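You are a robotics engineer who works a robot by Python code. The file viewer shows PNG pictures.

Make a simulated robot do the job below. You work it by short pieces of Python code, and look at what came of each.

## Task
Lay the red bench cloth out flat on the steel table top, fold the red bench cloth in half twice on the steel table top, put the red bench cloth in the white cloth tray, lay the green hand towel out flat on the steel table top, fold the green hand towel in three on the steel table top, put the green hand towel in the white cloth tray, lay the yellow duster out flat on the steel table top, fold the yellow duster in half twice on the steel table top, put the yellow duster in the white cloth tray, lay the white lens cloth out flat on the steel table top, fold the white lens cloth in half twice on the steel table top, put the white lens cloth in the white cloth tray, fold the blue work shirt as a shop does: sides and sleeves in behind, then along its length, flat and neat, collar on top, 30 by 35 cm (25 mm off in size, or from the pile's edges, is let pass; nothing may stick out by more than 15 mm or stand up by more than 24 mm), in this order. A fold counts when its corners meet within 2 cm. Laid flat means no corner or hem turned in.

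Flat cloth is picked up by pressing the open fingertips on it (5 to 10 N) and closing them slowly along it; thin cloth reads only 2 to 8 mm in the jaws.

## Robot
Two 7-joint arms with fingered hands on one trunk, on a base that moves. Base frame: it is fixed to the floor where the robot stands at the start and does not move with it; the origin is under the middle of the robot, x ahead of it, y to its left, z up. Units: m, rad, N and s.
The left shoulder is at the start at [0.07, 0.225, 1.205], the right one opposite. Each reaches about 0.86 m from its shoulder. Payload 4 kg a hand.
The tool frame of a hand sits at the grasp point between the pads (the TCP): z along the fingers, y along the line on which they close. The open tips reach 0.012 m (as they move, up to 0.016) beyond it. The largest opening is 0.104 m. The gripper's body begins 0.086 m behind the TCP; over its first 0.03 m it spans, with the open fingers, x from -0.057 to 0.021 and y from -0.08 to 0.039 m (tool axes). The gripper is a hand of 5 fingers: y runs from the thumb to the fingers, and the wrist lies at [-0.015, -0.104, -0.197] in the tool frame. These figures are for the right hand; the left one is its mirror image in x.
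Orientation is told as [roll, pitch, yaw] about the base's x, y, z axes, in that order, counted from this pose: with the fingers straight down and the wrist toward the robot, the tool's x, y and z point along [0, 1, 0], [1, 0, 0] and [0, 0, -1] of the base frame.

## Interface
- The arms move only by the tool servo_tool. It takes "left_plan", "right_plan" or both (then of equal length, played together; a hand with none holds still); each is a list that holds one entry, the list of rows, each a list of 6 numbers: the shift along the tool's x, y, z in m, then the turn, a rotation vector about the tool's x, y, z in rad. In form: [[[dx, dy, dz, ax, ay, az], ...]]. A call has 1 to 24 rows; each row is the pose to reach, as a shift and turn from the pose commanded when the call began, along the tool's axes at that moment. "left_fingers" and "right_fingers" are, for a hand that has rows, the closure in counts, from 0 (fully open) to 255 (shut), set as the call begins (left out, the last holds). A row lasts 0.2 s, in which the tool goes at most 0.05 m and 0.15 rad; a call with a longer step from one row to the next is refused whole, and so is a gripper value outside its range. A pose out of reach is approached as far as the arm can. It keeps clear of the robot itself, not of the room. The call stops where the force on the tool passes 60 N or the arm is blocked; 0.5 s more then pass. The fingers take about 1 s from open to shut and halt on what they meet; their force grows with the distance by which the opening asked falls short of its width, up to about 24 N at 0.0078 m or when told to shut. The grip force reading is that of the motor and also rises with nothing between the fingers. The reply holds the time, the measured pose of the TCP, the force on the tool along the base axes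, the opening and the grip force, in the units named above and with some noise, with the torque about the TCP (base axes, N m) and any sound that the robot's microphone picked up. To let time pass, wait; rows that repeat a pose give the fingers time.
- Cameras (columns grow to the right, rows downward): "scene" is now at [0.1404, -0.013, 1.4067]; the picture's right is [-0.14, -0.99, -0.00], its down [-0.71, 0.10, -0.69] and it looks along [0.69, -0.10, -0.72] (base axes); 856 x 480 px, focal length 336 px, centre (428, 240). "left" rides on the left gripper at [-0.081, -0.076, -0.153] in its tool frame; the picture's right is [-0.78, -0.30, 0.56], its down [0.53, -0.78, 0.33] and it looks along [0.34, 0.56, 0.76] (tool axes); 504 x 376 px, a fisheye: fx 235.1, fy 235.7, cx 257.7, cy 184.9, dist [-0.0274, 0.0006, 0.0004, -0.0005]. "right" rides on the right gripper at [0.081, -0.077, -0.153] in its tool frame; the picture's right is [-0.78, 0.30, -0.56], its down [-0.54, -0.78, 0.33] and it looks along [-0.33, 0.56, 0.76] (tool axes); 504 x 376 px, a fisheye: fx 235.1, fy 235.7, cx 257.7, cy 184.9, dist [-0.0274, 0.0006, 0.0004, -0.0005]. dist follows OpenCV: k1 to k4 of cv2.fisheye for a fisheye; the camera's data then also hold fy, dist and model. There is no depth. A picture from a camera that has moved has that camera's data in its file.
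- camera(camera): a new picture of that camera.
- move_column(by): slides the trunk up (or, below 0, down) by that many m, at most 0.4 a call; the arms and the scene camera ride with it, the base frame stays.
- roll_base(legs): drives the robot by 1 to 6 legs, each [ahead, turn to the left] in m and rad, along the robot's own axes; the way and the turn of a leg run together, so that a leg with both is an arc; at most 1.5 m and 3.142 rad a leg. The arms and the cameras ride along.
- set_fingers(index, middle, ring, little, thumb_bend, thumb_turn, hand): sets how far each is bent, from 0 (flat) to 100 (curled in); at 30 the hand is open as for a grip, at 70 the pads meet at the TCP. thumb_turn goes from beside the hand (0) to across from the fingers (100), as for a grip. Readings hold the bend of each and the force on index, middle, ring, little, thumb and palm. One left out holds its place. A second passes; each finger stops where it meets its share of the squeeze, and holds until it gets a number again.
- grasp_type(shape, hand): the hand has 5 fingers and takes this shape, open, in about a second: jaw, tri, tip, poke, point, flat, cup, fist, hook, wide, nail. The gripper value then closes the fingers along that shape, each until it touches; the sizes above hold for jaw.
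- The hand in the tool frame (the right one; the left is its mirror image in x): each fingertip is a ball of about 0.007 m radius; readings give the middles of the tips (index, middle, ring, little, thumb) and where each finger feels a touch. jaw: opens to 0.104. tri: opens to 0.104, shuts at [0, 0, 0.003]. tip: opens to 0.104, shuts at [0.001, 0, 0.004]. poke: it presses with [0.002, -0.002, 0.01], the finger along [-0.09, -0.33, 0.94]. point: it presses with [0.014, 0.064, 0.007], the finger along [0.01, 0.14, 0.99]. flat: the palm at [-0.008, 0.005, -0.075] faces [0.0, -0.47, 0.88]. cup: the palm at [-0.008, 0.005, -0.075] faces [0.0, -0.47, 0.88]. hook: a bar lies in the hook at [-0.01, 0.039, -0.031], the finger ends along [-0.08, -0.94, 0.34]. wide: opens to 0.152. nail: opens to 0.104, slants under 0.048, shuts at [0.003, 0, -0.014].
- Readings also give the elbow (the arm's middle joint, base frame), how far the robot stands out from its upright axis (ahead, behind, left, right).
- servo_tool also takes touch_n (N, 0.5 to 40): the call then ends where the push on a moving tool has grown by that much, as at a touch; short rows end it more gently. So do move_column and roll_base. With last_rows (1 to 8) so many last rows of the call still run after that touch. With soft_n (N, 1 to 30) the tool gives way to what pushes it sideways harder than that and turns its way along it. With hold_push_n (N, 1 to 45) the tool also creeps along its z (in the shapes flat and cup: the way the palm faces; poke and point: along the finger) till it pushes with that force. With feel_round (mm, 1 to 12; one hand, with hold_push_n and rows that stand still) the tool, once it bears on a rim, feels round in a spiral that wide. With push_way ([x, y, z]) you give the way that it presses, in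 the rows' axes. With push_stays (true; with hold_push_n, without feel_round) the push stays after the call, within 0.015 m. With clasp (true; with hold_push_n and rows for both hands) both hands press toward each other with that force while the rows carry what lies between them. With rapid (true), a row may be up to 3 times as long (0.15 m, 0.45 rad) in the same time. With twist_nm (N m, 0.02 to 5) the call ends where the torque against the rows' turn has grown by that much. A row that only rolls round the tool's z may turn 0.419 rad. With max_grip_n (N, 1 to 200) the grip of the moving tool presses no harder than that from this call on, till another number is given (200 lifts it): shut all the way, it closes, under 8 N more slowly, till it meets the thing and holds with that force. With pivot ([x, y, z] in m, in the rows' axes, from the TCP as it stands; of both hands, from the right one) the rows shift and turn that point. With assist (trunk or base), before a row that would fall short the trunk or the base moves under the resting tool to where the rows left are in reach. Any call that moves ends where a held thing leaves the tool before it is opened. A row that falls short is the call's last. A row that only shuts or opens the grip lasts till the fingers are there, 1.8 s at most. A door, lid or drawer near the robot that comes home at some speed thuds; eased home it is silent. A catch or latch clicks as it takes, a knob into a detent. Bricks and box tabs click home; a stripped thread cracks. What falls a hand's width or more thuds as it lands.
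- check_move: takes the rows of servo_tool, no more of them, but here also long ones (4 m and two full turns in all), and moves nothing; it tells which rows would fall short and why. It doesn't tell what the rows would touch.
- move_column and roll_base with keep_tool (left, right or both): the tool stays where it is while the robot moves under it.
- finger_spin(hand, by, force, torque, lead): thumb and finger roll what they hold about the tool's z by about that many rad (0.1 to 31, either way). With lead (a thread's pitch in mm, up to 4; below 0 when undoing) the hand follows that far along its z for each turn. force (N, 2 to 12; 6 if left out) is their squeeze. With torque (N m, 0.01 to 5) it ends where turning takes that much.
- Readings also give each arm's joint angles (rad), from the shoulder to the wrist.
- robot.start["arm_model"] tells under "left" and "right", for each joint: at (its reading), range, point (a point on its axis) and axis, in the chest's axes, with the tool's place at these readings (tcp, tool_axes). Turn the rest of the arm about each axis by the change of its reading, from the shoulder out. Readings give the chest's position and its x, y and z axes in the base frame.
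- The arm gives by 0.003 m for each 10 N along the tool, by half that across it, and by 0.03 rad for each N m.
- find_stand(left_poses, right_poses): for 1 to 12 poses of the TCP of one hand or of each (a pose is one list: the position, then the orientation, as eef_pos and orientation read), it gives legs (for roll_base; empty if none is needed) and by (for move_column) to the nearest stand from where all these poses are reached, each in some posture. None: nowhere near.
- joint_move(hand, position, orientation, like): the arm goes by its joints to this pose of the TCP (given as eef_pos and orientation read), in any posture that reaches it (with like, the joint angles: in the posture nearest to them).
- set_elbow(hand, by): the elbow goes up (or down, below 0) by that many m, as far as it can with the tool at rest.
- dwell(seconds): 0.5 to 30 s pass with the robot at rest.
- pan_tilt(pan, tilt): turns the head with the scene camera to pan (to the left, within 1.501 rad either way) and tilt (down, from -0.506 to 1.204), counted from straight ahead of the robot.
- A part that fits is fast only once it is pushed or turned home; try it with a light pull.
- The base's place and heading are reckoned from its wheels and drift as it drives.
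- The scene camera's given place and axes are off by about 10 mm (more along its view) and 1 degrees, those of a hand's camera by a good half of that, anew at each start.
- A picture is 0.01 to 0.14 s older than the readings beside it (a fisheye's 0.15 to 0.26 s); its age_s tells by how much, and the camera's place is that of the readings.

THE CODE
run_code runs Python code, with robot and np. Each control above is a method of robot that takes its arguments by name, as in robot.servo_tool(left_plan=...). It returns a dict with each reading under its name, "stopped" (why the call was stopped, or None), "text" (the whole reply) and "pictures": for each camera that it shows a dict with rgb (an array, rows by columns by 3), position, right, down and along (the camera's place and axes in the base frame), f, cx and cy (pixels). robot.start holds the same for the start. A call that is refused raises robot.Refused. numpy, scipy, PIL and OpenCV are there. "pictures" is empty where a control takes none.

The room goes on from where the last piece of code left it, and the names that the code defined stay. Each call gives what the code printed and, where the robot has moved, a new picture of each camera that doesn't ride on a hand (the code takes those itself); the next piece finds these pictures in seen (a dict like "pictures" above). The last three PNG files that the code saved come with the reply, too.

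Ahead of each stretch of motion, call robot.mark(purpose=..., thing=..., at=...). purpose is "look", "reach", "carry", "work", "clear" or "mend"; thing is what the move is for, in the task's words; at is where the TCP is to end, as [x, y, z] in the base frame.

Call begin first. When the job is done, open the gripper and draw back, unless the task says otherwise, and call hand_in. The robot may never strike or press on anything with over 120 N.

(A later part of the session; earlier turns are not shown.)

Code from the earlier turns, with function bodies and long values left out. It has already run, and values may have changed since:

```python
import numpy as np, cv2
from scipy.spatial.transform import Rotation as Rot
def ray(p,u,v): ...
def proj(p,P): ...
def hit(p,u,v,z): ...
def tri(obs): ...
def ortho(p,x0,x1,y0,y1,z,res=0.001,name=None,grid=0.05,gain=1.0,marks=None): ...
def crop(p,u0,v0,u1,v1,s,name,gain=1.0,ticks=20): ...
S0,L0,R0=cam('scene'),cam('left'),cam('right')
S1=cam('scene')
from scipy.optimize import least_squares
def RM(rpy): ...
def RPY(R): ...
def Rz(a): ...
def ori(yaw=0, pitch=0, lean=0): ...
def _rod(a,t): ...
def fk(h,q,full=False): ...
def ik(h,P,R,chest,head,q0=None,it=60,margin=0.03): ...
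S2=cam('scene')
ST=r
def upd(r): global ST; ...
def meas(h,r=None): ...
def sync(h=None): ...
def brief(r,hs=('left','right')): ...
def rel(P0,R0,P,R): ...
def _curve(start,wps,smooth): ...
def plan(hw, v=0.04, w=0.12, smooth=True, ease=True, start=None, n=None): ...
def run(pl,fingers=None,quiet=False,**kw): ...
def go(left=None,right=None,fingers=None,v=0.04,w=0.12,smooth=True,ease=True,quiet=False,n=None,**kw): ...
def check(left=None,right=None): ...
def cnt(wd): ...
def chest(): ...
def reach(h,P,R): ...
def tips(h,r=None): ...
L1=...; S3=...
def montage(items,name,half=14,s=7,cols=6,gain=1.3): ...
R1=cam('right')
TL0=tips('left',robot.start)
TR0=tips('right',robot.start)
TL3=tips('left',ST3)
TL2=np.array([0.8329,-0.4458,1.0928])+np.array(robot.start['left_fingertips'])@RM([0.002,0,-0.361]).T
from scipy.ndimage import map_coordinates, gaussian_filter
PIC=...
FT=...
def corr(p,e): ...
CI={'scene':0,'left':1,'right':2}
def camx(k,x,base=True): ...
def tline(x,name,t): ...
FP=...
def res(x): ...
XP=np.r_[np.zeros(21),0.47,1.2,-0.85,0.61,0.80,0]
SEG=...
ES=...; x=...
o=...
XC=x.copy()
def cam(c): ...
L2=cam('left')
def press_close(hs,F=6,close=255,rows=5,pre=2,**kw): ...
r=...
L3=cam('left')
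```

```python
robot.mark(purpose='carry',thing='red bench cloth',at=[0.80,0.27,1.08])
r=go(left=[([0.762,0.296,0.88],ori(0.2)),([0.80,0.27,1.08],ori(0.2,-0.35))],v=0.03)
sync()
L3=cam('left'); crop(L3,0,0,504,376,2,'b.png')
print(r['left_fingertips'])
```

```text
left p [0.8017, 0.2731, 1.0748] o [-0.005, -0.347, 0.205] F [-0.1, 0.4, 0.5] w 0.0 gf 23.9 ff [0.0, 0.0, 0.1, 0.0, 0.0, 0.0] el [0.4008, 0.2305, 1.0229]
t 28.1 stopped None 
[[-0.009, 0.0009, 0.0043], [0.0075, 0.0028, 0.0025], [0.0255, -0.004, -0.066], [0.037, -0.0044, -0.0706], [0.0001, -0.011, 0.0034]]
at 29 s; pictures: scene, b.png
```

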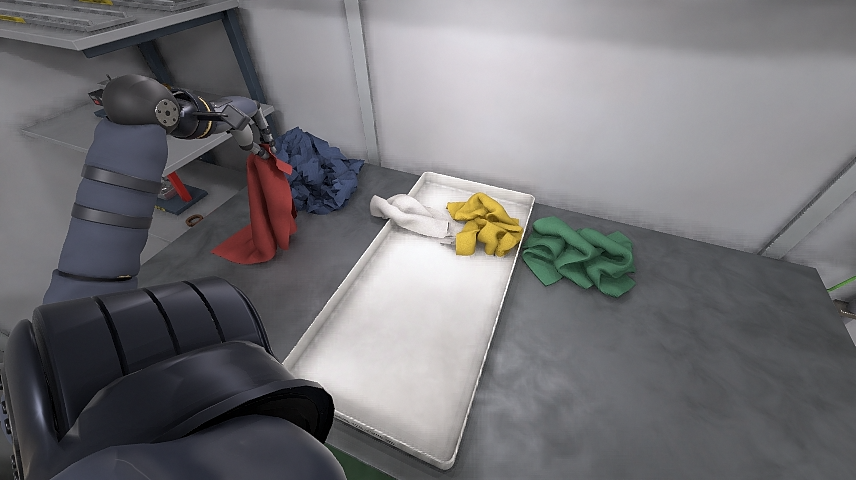

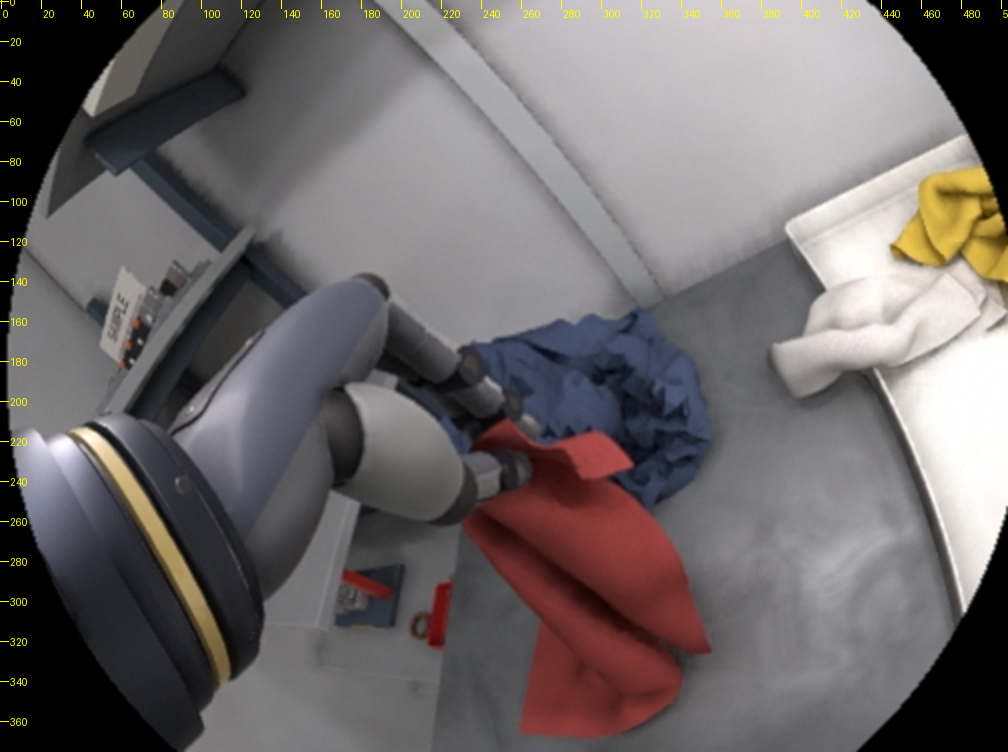

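```python
S4=cam('scene'); crop(S4,190,110,330,280,6,'a.png')
crop(L3,220,190,380,376,5,'b.png')
print(tri([(L3,316,233),(S4,290,174)]),tri([(L3,260,365),(S4,212,252)]),tri([(L3,354,325),(S4,295,232)]))
```

```text
(array([0.8045, 0.2378, 1.0244]), [0.001, 0.001]) (array([0.6897, 0.4378, 0.8352]), [0.0008, 0.0008]) (array([0.7438, 0.234 , 0.918 ]), [0.0145, 0.0145])
at 32 s; pictures: a.png, b.png
```

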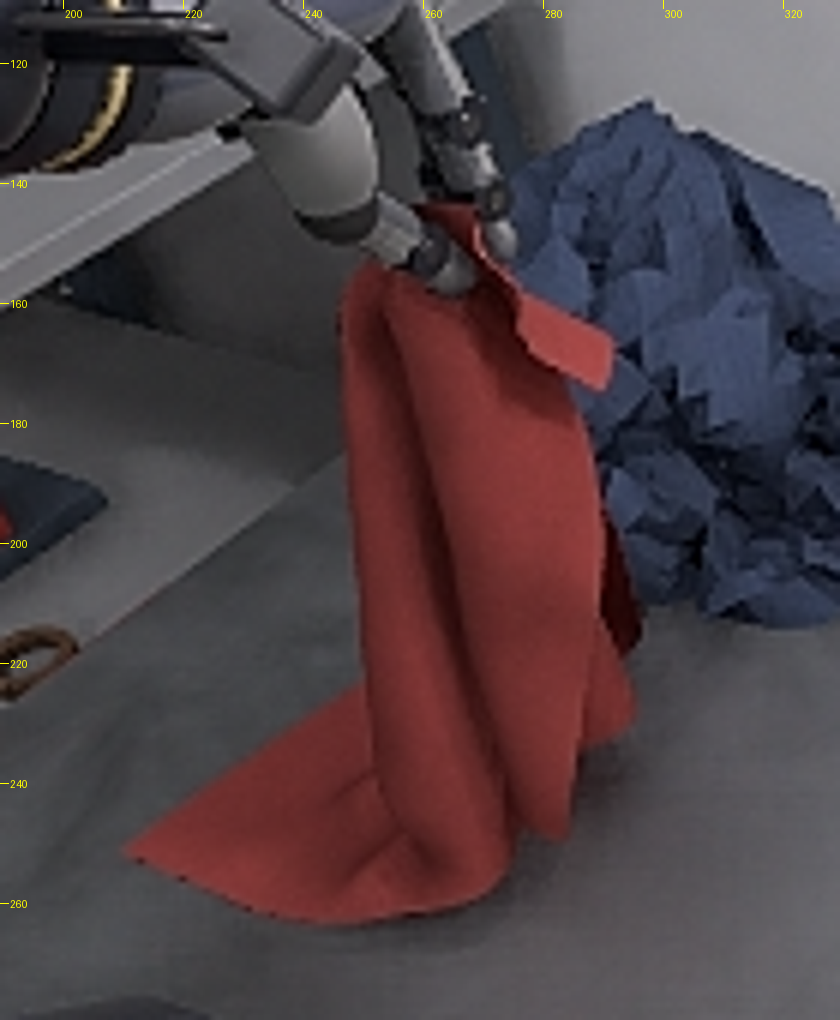

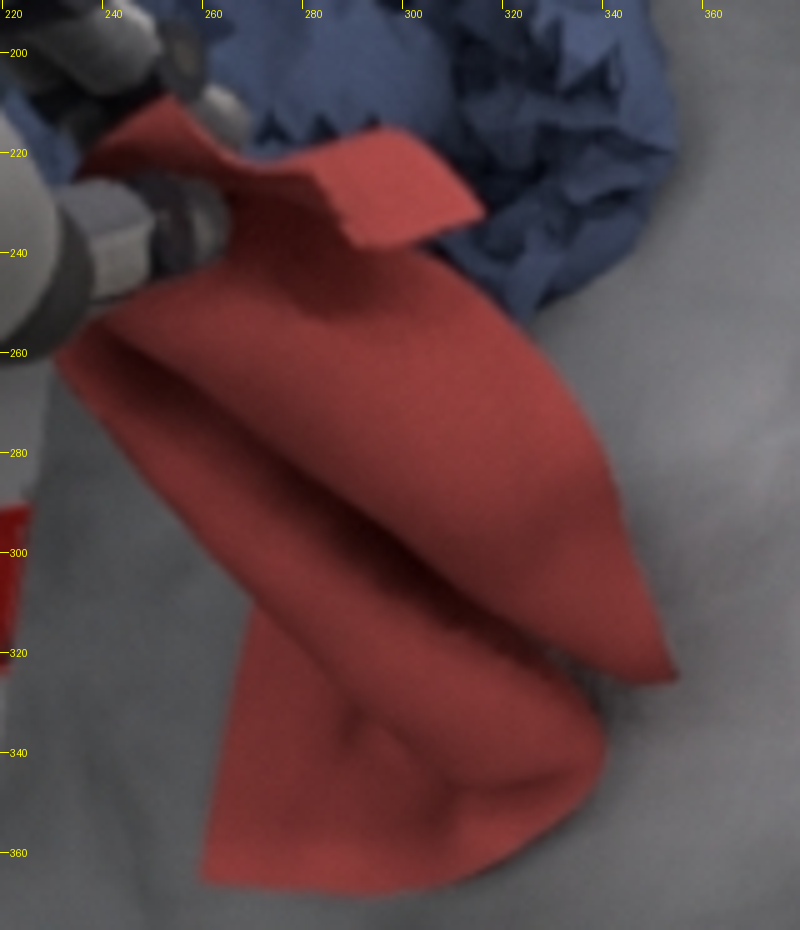

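```python
print(tri([(L3,354.5,325),(S4,284,249)]))
wp=[([0.87,0.15,1.26],ori(0.1,-0.75)),([0.90,-0.10,1.30],ori(-0.3,-0.8)),([0.78,-0.42,1.27],ori(-0.7,-0.7))]
r=check(left=wp)
if 'every row is in reach' in r['text']:
    robot.mark(purpose='carry',thing='red bench cloth',at=wp[-1][0])
    go(left=wp,v=0.04)
    upd(robot.pan_tilt(pan=-0.1,tilt=0.95)); sync()
    L4=cam('left'); crop(L4,0,0,504,376,2,'b.png')
```

```text
(array([0.7407, 0.2597, 0.8653]), [0.0013, 0.0013])
every row is in reach
left fingertips at the last pose, as now bent (base frame): [[0.774, -0.43, 1.268], [0.786, -0.418, 1.27], [0.759, -0.373, 1.319], [0.763, -0.361, 1.322], [0.773, -0.416, 1.262]]
left p [0.779, -0.4243, 1.2673] o [-0.001, -0.701, -0.706] F [-0.2, -0.1, -0.4] w 0.0 gf 24.2 ff [0.0, 0.0, 0.0, 0.0, 0.0, 0.0] el [0.6767, 0.0302, 1.3793]
t 37.8 stopped None
at 40 s; pictures: scene, b.png
```

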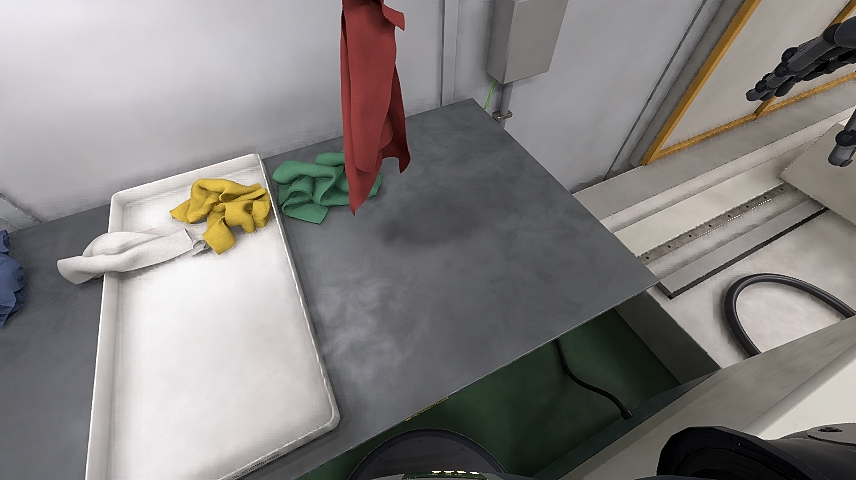

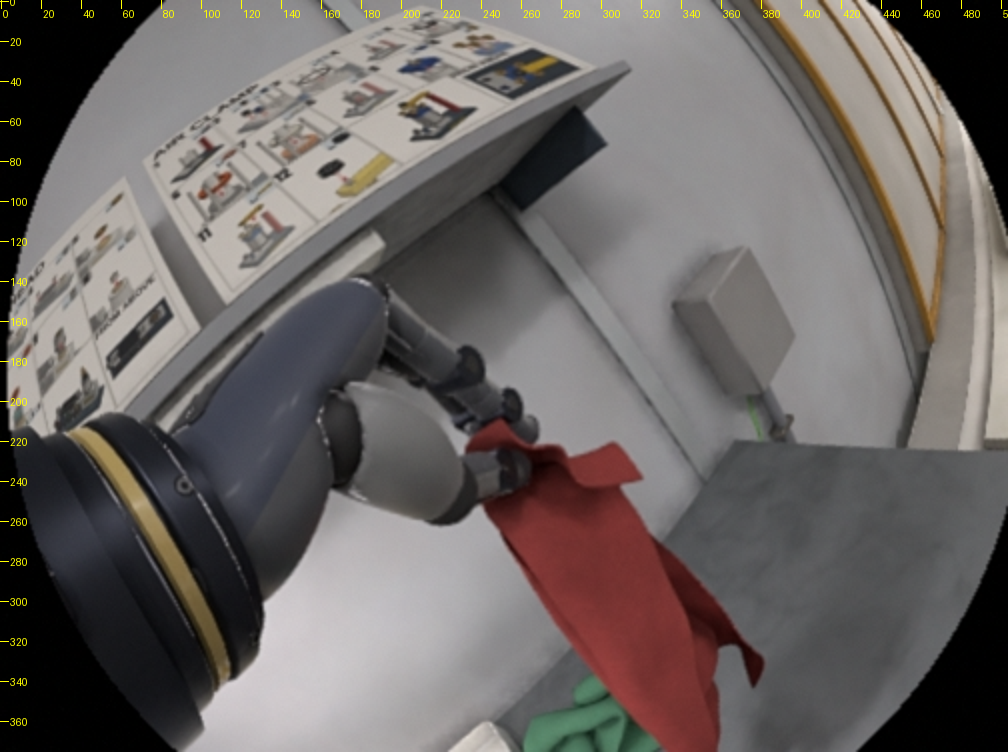

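```python
S5=cam('scene'); R2=cam('right')
crop(S5,310,0,440,230,4,'a.png',gain=1.3)
crop(R2,0,0,504,376,2,'b.png',gain=1.3)
print('shelf corner',tri([(L4,314,33),(camx('R0',XC),468,92)]))
print('far corner',tri([(L4,377,343),(S5,401,174)]))
```

```text
shelf corner (array([ 0.9258, -0.8367,  1.4164]), [0.0032, 0.0032])
far corner (array([ 0.7626, -0.4356,  1.0053]), [0.0022, 0.0022])
at 45 s; pictures: a.png, b.png
```

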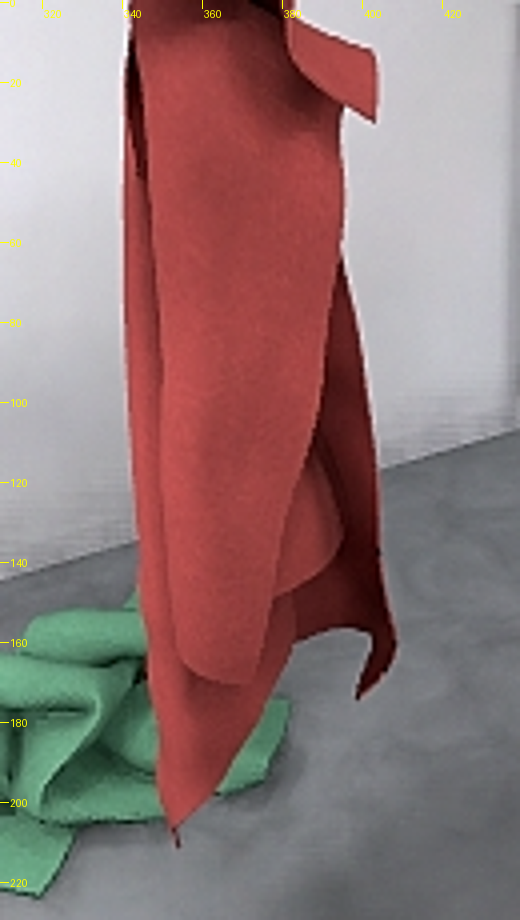

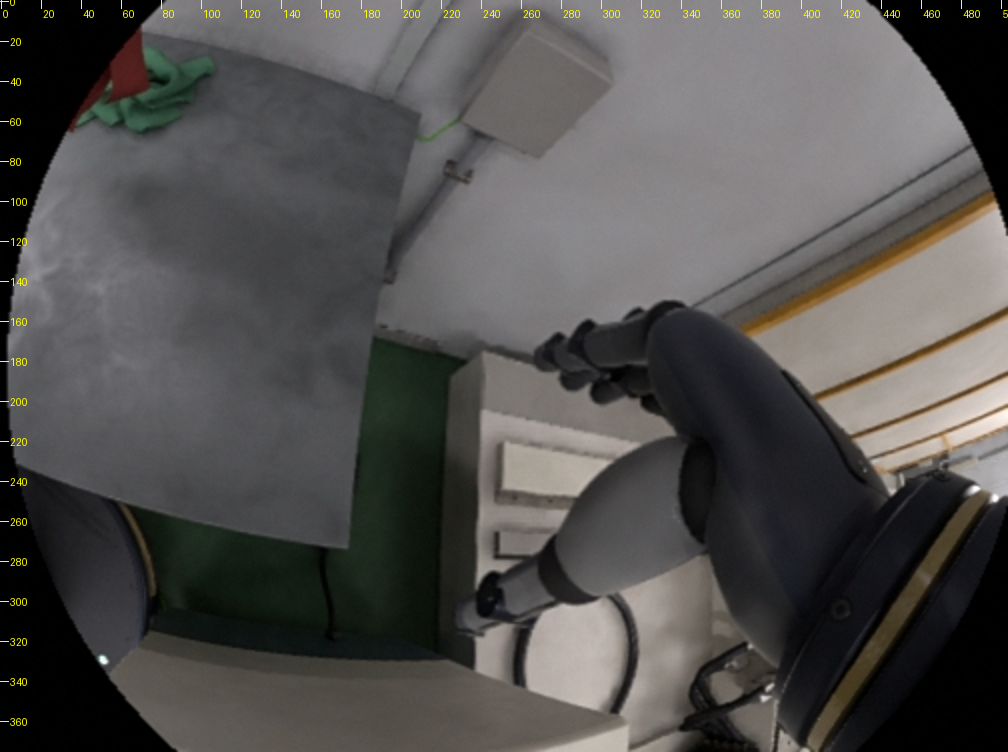

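```python
B,e=tri([(R2,73,46),(S5,373,170)]); print(B,e, tri([(R2,35,65),(S5,354,211)]))
Rg=ori(-0.3,0,1.2)
print(Rg)
pre=B-0.10*Rg[:,2]
wp=[([0.58,-0.70,1.10],ori(-0.3,0,0.6)),(pre,Rg)]
r=check(right=wp); print(pre)
if 'every row is in reach' in r['text']:
    robot.mark(purpose='reach',thing='red bench cloth, second corner',at=[float(v) for v in B])
    upd(robot.grasp_type(shape='tri',hand='right'))
    go(right=wp,fingers={'right':cnt(0.04)}); sync()
    R3=cam('right'); crop(R3,0,0,504,376,2,'b.png',gain=1.3)
```

```text
[ 0.8926 -0.4253  0.9135] [0.0002, 0.0002] (array([ 0.8095, -0.354 ,  0.9074]), [0.0003, 0.0003])
[[ 0.1071  0.9553  0.2754]
 [ 0.3462 -0.2955  0.8904]
 [ 0.932   0.     -0.3624]]
every row is in reach
right fingertips at the last pose, as now bent (base frame): [[0.92, -0.526, 0.956], [0.92, -0.531, 0.94], [0.917, -0.541, 0.925], [0.908, -0.562, 0.918], [0.808, -0.494, 0.951]]
[ 0.8651 -0.5144  0.9497]
right p [0.8624, -0.5139, 0.9517] o [1.201, 0.0, -0.295] F [0.2, -0.4, 0.1] w 0.0386 gf 0.1 ff [0.0, 0.0, 0.1, 0.0, 0.0, 0.0] el [0.4071, -0.6061, 0.952]
t 49.5 stopped None
at 50 s; pictures: scene, b.png
```

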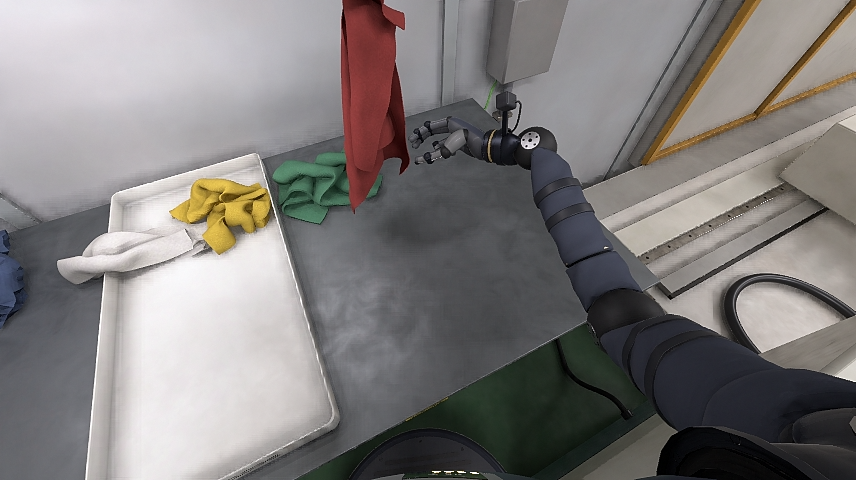

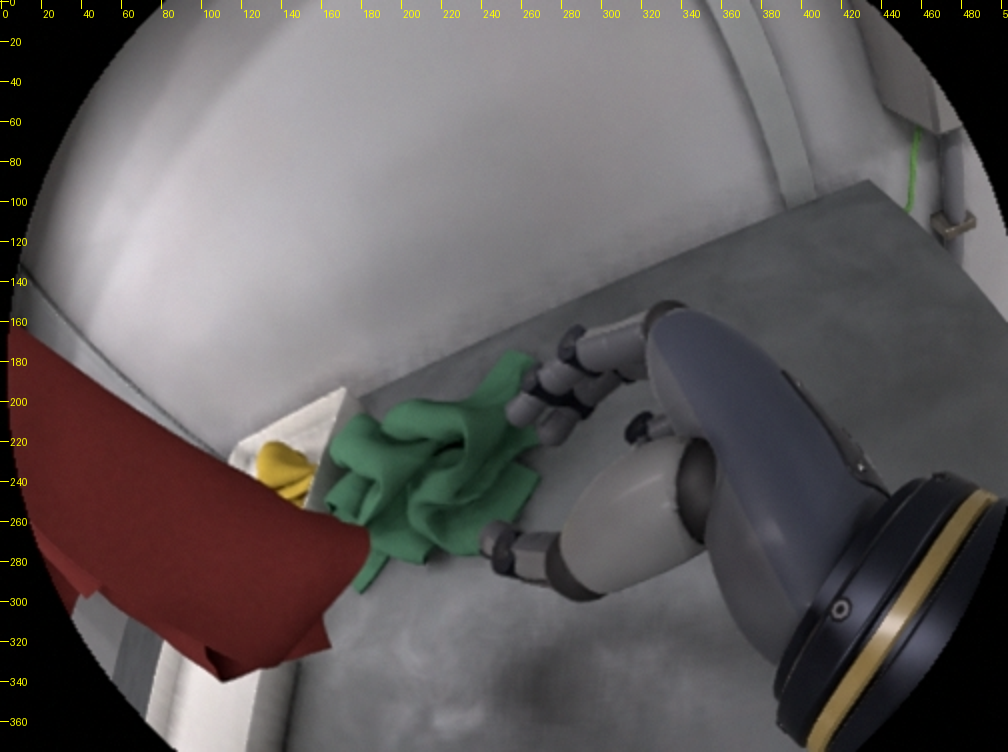

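```python
S6=cam('scene');L5=cam('left')
print('D',tri([(R3,111,340),(S5,399,174),(L4,377,343)]))
print('B',tri([(R3,42,298),(S5,373,170)]))
print('C',tri([(R3,165,323),(S5,354,211)]))
print('apex',tri([(R3,184,272),(S5,408,160)]))
crop(R3,0,200,220,376,4,'a.png',gain=2)
crop(L5,290,260,420,376,6,'b.png',gain=1.5)
crop(S6,330,100,450,220,6,'c.png',gain=1.5)
```

```text
D (array([ 0.7592, -0.4326,  1.011 ]), [0.0004, 0.0014, 0.0012])
B (array([ 0.757 , -0.3884,  1.0528]), [0.0119, 0.0119])
C (array([ 0.8033, -0.3539,  0.9121]), [0.0018, 0.0018])
apex (array([ 0.8189, -0.472 ,  0.9843]), [0.0057, 0.0057])
at 50 s; pictures: a.png, b.png, c.png
```

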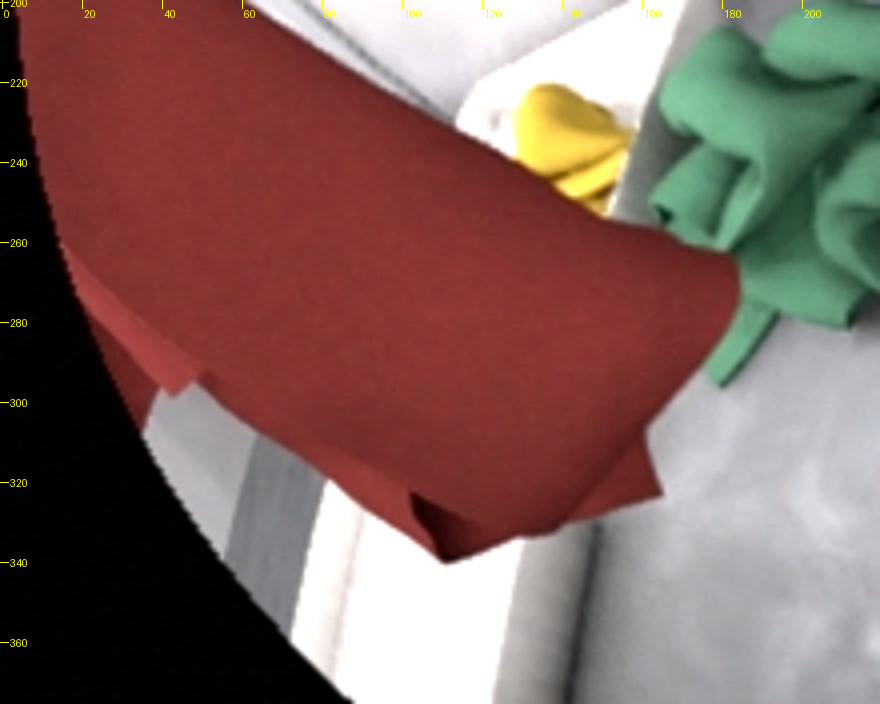

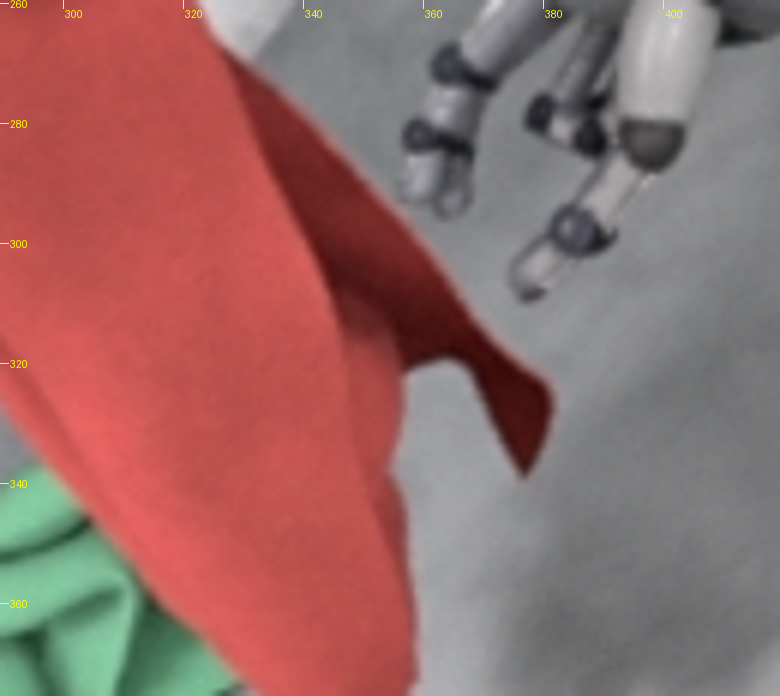

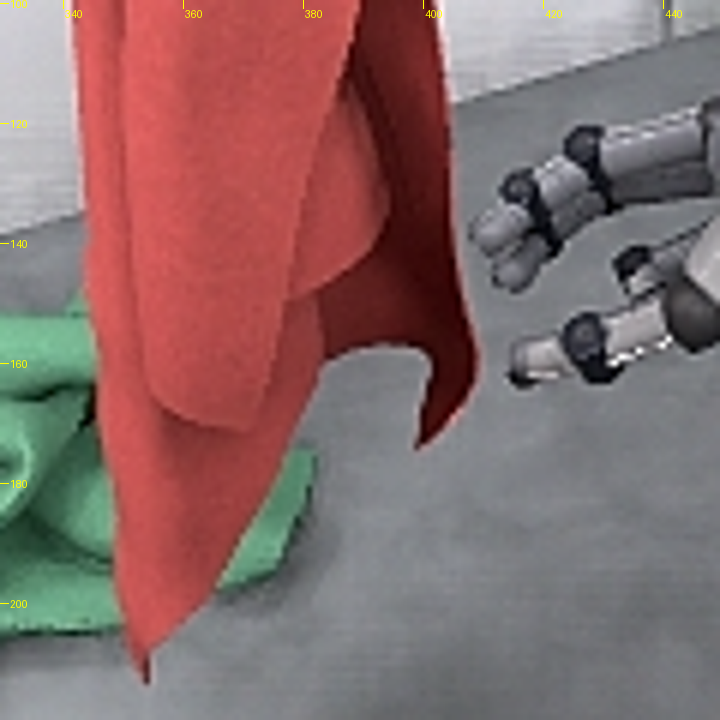

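```python
for z in (1.02,1.04,1.06): print(hit(S6,372,170,z))
Bg=hit(S6,372,170,1.04)
Rg=ori(-0.45,0,1.1)
pre=Bg-0.085*Rg[:,2]
wp=[([0.76,-0.55,0.99],ori(-0.35,0,1.15)),([0.68,-0.51,1.05],Rg),(pre,Rg)]
r=check(right=wp); print(pre)
if 'every row is in reach' in r['text']:
    go(right=wp,v=0.035); sync()
    R4=cam('right'); crop(R4,0,0,504,376,2,'b.png',gain=1.3)
    S7=cam('scene'); crop(S7,330,80,470,220,6,'c.png',gain=1.5)
```

```text
[ 0.7763 -0.3944  1.02  ]
[ 0.7543 -0.389   1.04  ]
[ 0.7322 -0.3835  1.06  ]
every row is in reach
right fingertips at the last pose, as now bent (base frame): [[0.75, -0.461, 1.085], [0.746, -0.469, 1.069], [0.69, -0.507, 1.081], [0.684, -0.517, 1.075], [0.699, -0.441, 1.077]]
[ 0.7213 -0.4572  1.0786]
right p [0.7393, -0.5445, 1.0047] o [1.137, 0.0, -0.384] F [0.1, -0.4, -1.4] w 0.0386 gf 0.1 ff [0.0, 0.0, 0.0, 0.1, 0.0, 0.0] el [0.2967, -0.6477, 0.9311]
t 51.3 stopped stopped in row 7 (right hand): the arm was blocked (forearm on something outside); the commanded pose is now the measured one
at 53 s; pictures: scene, b.png, c.png
```

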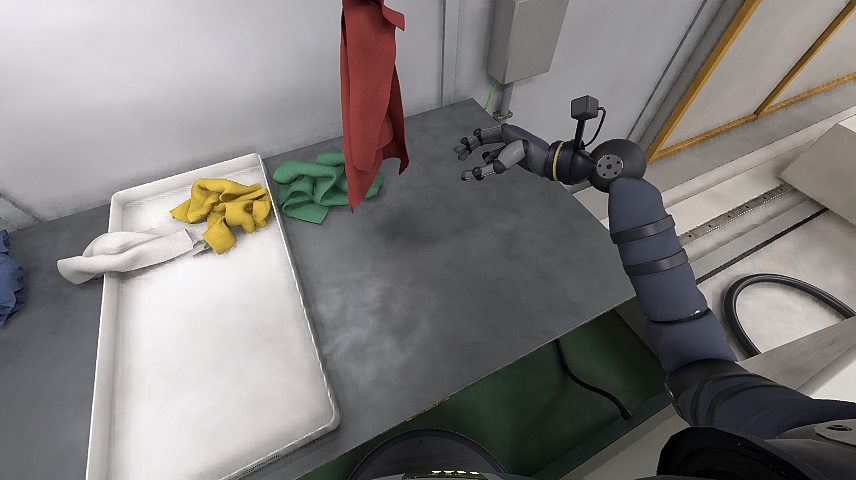

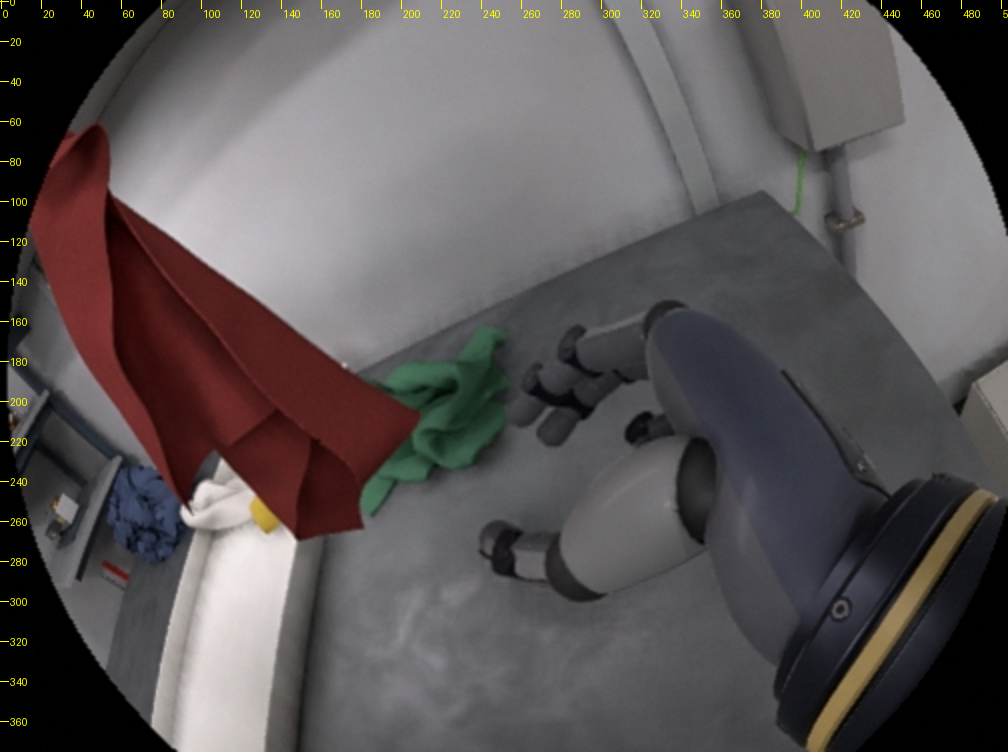

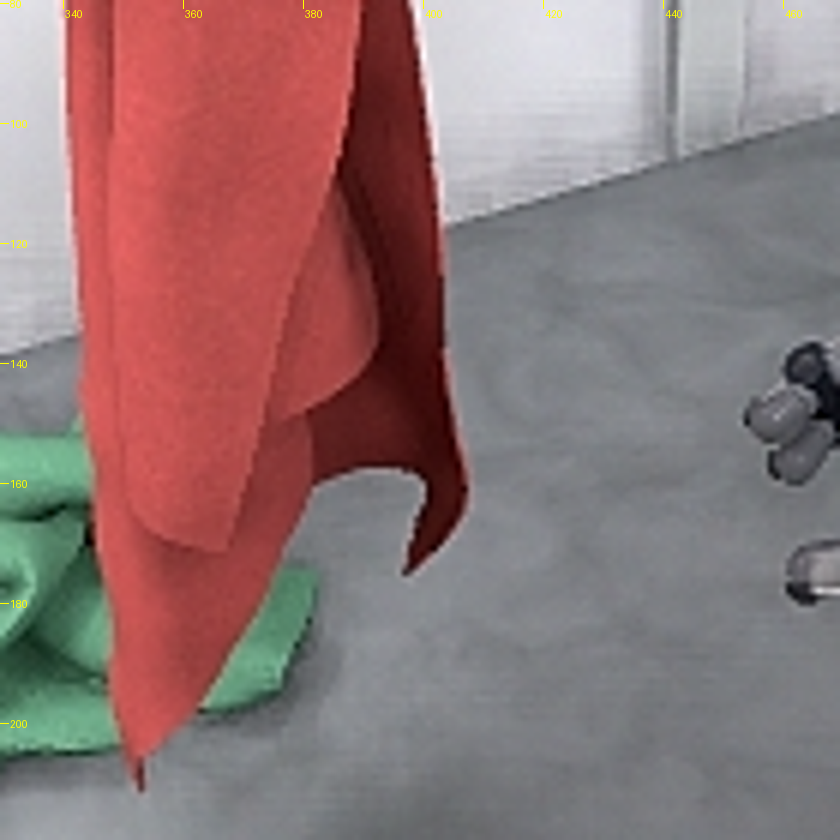

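```python
print('B',tri([(R4,95,254),(S7,367,171)]))
robot.mark(purpose='mend',thing='right elbow, clear of the cabinet',at=[0.739,-0.545,1.09])
r=upd(robot.move_column(by=0.085,keep_tool='left')); brief(r); sync()
print(r['chest position'],r['robot x, y, heading'])
R4=cam('right'); crop(R4,0,100,320,376,3,'b.png',gain=1.5)
S7=cam('scene'); crop(S7,320,110,460,250,6,'c.png',gain=1.5)
```

```text
B (array([ 0.7318, -0.375 ,  1.0618]), [0.0004, 0.0004])
left p [0.7798, -0.4229, 1.2667] o [-0.001, -0.702, -0.705] F [0.2, -0.2, -0.4] w 0.0 gf 24.2 ff [0.0, 0.1, 0.1, 0.1, 0.0, 0.0] el [0.7043, 0.0159, 1.4142]
right p [0.7386, -0.5449, 1.0876] o [1.137, 0.0, -0.384] F [0.1, -0.2, -0.6] w 0.0386 gf 0.1 ff [0.1, 0.0, 0.0, 0.0, 0.0, 0.1] el [0.2967, -0.6499, 1.0173]
t 55.4 stopped None 
[0.2598, -0.2319, 1.2883] [0.2612, -0.229, -0.359]
at 56 s; pictures: scene, b.png, c.png
```

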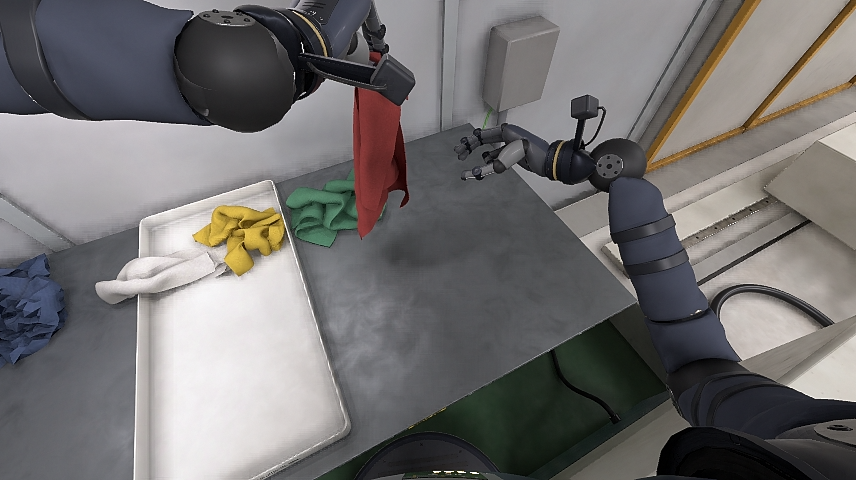

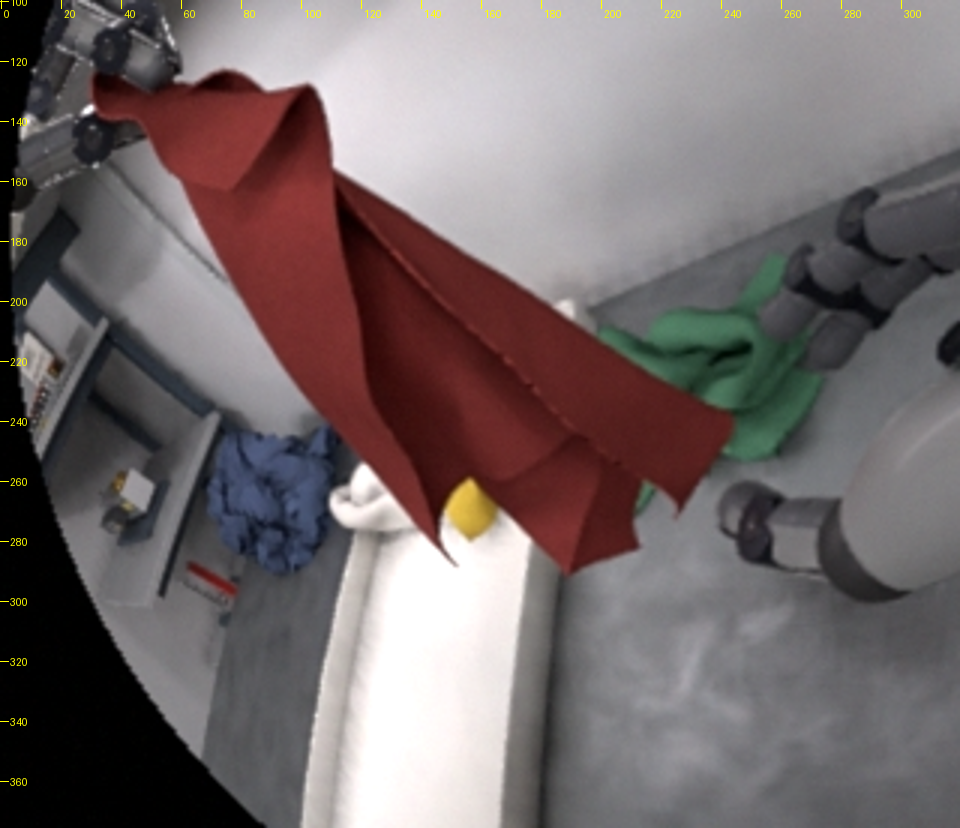

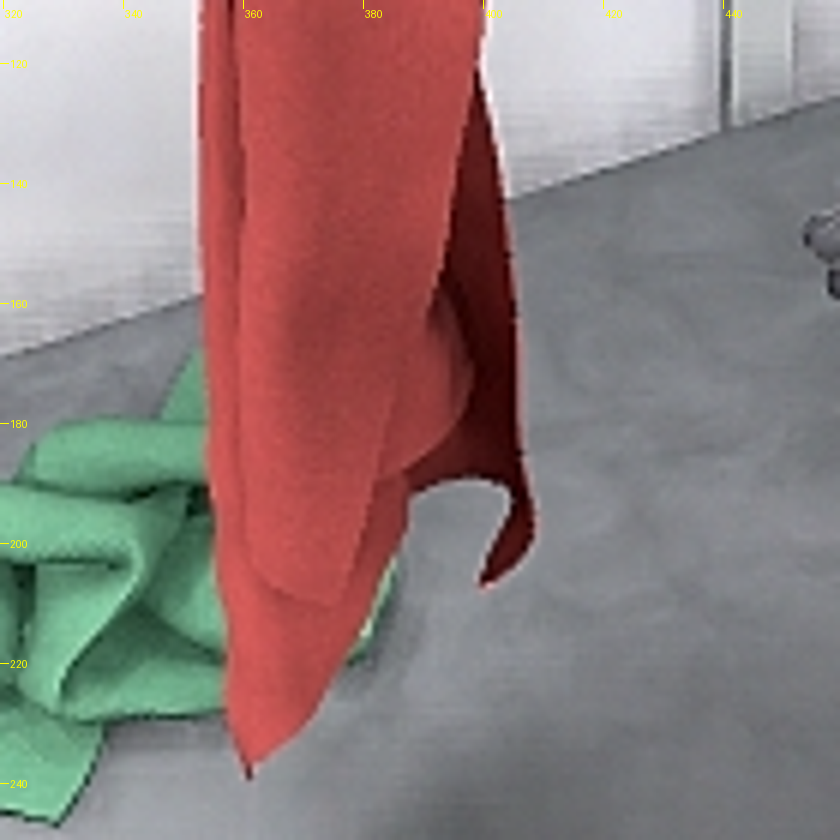

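```python
B,e=tri([(R4,152,288),(S7,377,210)]); print(B,e)
Rg=ori(-0.38,0,1.1)
G=B+np.array([0.006,0.012,0.018])
wp=[(G-0.07*Rg[:,2],Rg),(G,Rg)]
r=check(right=wp)
if 'every row is in reach' in r['text'] and max(e)<0.004:
    robot.mark(purpose='reach',thing='red bench cloth, second corner',at=[float(v) for v in G])
    go(right=wp,v=0.03); sync()
    R5=cam('right'); crop(R5,130,130,350,330,4,'b.png',gain=1.5)
    S8=cam('scene'); crop(S8,330,130,450,250,6,'c.png',gain=1.5)
```

```text
[ 0.7298 -0.3789  1.0625] [0.0002, 0.0002]
every row is in reach
right fingertips at the last pose, as now bent (base frame): [[0.763, -0.369, 1.088], [0.76, -0.378, 1.072], [0.706, -0.42, 1.084], [0.701, -0.43, 1.078], [0.71, -0.353, 1.081]]
right p [0.7345, -0.3664, 1.0828] o [1.104, 0.001, -0.38] F [0.2, -1.0, 0.3] w 0.0386 gf 0.1 ff [0.0, 0.0, 0.0, 0.0, 0.0, 0.0] el [0.3212, -0.5636, 0.9826]
t 58.5 stopped None
at 59 s; pictures: scene, b.png, c.png
```

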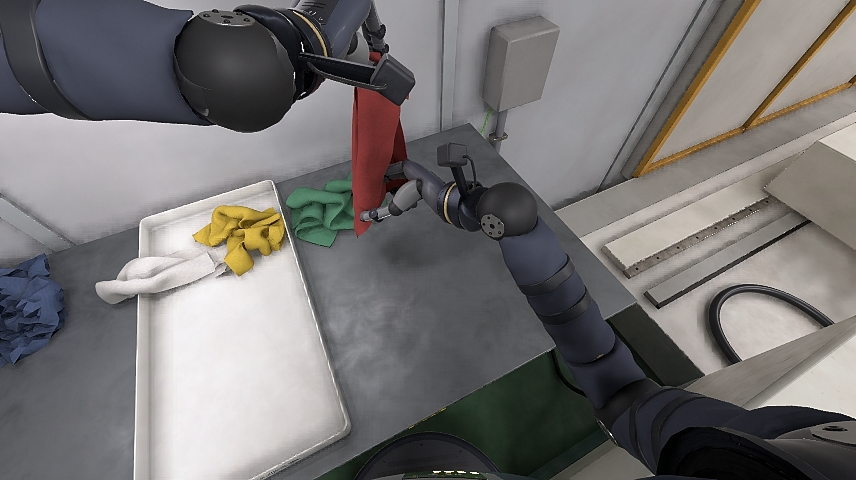

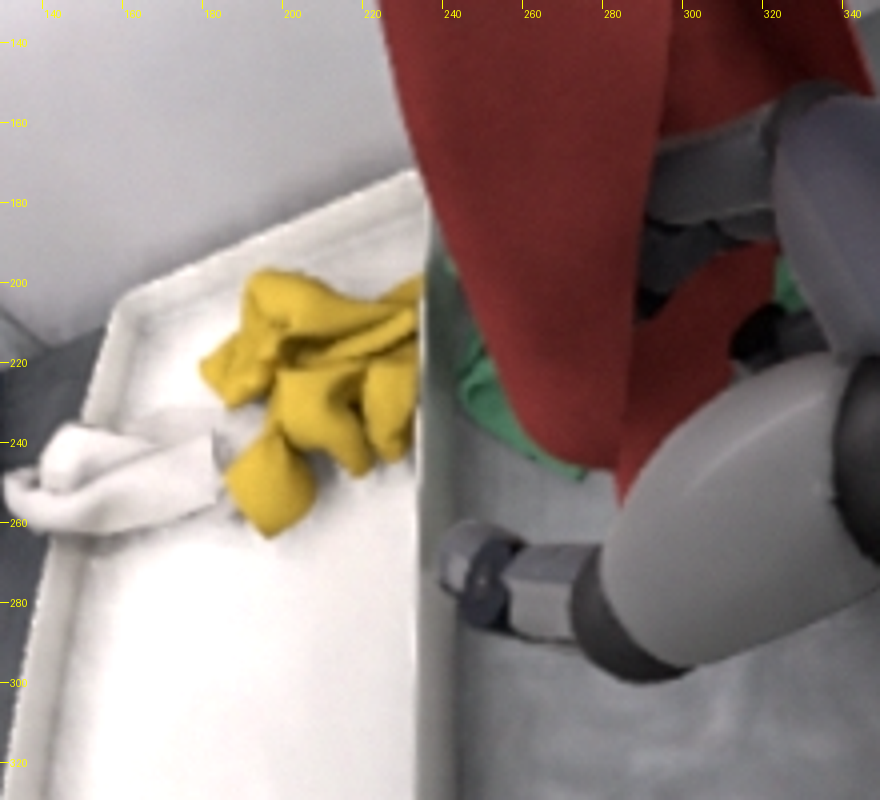

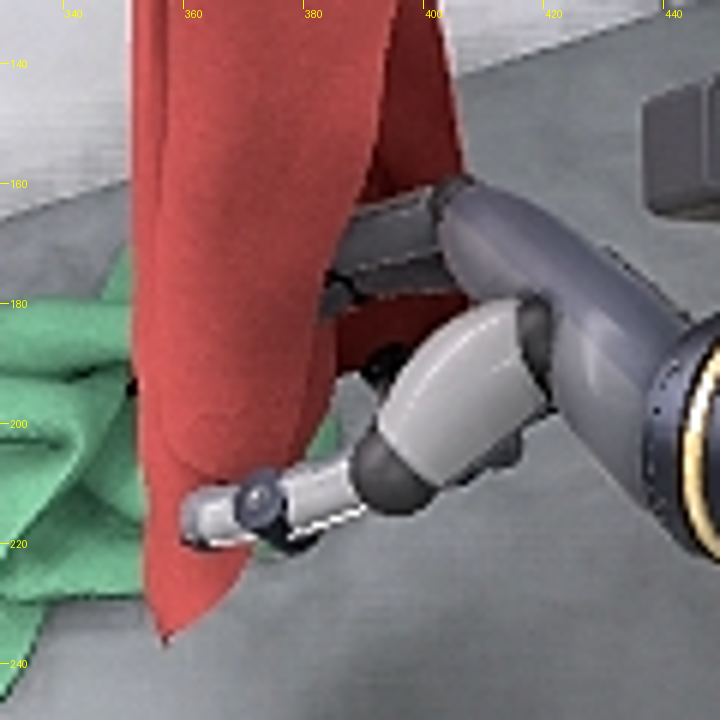

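```python
Z6=[0.]*6
def grip(hs,c=255,rows=1,**kw):
    r=upd(robot.servo_tool(**{h+'_plan':[[Z6]*rows] for h in hs},**{h+'_fingers':(c[h] if isinstance(c,dict) else c) for h in hs},**kw)); brief(r,hs); return r
grip(['right'])
R5=cam('right'); crop(R5,130,130,350,330,4,'b.png',gain=1.5)
def rmap(h,R,z=0.842):
    print(h,RPY(R).round(2))
    for x in np.arange(1.0,0.49,-0.05):
        print('  %.2f '%x+''.join('#' if reach(h,[x,y,z],R) else '.' for y in np.arange(-0.2,-0.81,-0.05)))
rmap('left',ori(-0.3));rmap('right',ori(-0.3));rmap('left',ori(-1.2));rmap('right',ori(0.8))
```

```text
right p [0.7347, -0.3664, 1.0826] o [1.106, -0.001, -0.381] F [0.5, 1.0, 0.2] w 0.0 gf 8.0 ff [0.1, 0.0, 0.1, 0.1, 0.0, 0.0] el [0.3212, -0.5636, 0.9826]
t 61.1 stopped None 
left [ 0.   0.  -0.3]
  1.00 #####........
  0.95 ######.......
  0.90 #######......
  0.85 ########.....
  0.80 ########.....
  0.75 #########....
  0.70 #########....
  0.65 #########....
  0.60 #########....
  0.55 ########.....
  0.50 ########.....
right [ 0.   0.  -0.3]
  1.00 .............
  0.95 .............
  0.90 ..#########..
  0.85 .############
  0.80 #############
  0.75 #############
  0.70 #############
  0.65 #############
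  0.60 #############
  0.55 #############
  0.50 #############
left [ 0.   0.  -1.2]
  1.00 ###..........
  0.95 #####........
  0.90 #######......
  0.85 ########.....
  0.80 #########....
  0.75 #########....
  0.70 ##########...
  0.65 ##########...
  0.60 ##########...
  0.55 ##########...
  0.50 ##########...
right [0.  0.  0.8]
  1.00 .............
  0.95 .............
  0.90 ...##........
  0.85 #########....
  0.80 ###########..
  0.75 ############.
  0.70 #############
  0.65 #############
  0.60 #############
  0.55 #############
  0.50 #############
at 62 s; pictures: scene, b.png
```

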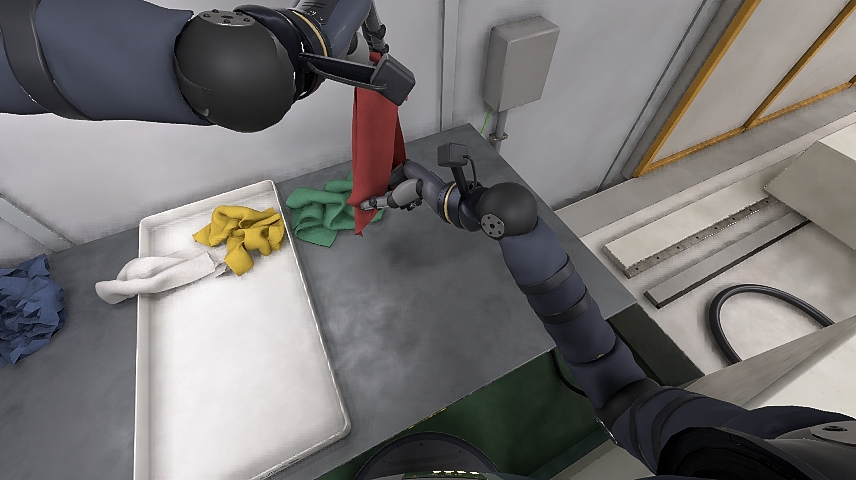

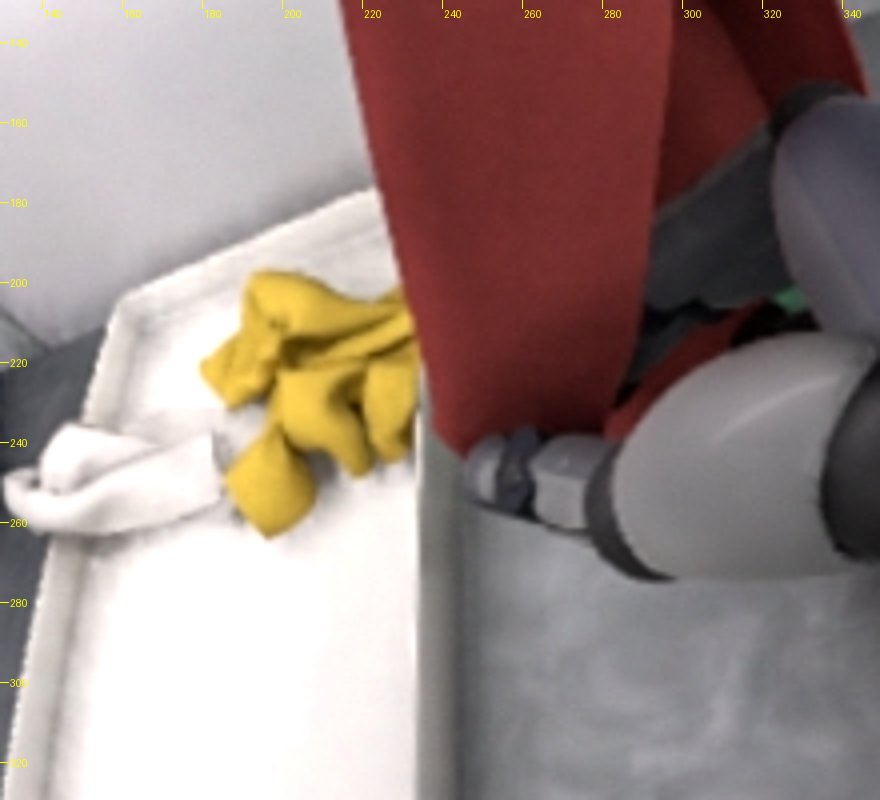

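```python
sync()
wl=[([0.76,-0.39,1.25],ori(-0.55,-0.6,-0.15)),([0.72,-0.36,1.20],ori(-0.35,-0.4,-0.35))]
wr=[([0.68,-0.49,1.12],ori(-0.35,-0.15,0.9)),([0.665,-0.545,1.20],ori(-0.25,-0.4,0.55))]
r=check(left=wl,right=wr)
if 'every row is in reach' in r['text']:
    robot.mark(purpose='work',thing='red bench cloth, spread it',at=wr[-1][0])
    go(left=wl,right=wr,v=0.03); sync()
    S8=cam('scene'); crop(S8,250,30,600,330,3,'c.png',gain=1.3)
    R5=cam('right'); crop(R5,0,0,504,376,2,'b.png',gain=1.3)
```

```text
every row is in reach
left fingertips at the last pose, as now bent (base frame): [[0.717, -0.37, 1.202], [0.726, -0.356, 1.198], [0.712, -0.309, 1.25], [0.715, -0.296, 1.25], [0.711, -0.358, 1.195]]
right fingertips at the last pose, as now bent (base frame): [[0.669, -0.536, 1.201], [0.664, -0.551, 1.192], [0.632, -0.594, 1.238], [0.629, -0.607, 1.236], [0.661, -0.541, 1.194]]
left p [0.7738, -0.4088, 1.2629] o [-0.079, -0.654, -0.622] F [0.1, 0.2, 0.1] w 0.0 gf 23.9 ff [0.0, 0.0, 0.0, 0.1, 0.0, 0.0] el [0.6918, 0.0277, 1.4347]
right p [0.7001, -0.4392, 1.0945] o [1.0, -0.074, -0.373] F [-0.4, 0.3, 0.6] w 0.0 gf 23.7 ff [0.0, 0.0, 0.0, 0.1, 0.0, 0.1] el [0.2883, -0.6259, 1.0056]
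t 64.6 stopped stopped in row 5 (right hand): the force on the tool passed its limit at 78 N (the readings are from after the stop); the commanded pose is now the measured one
at 66 s; hardest force stop 78 N; pictures: scene, c.png, b.png
```

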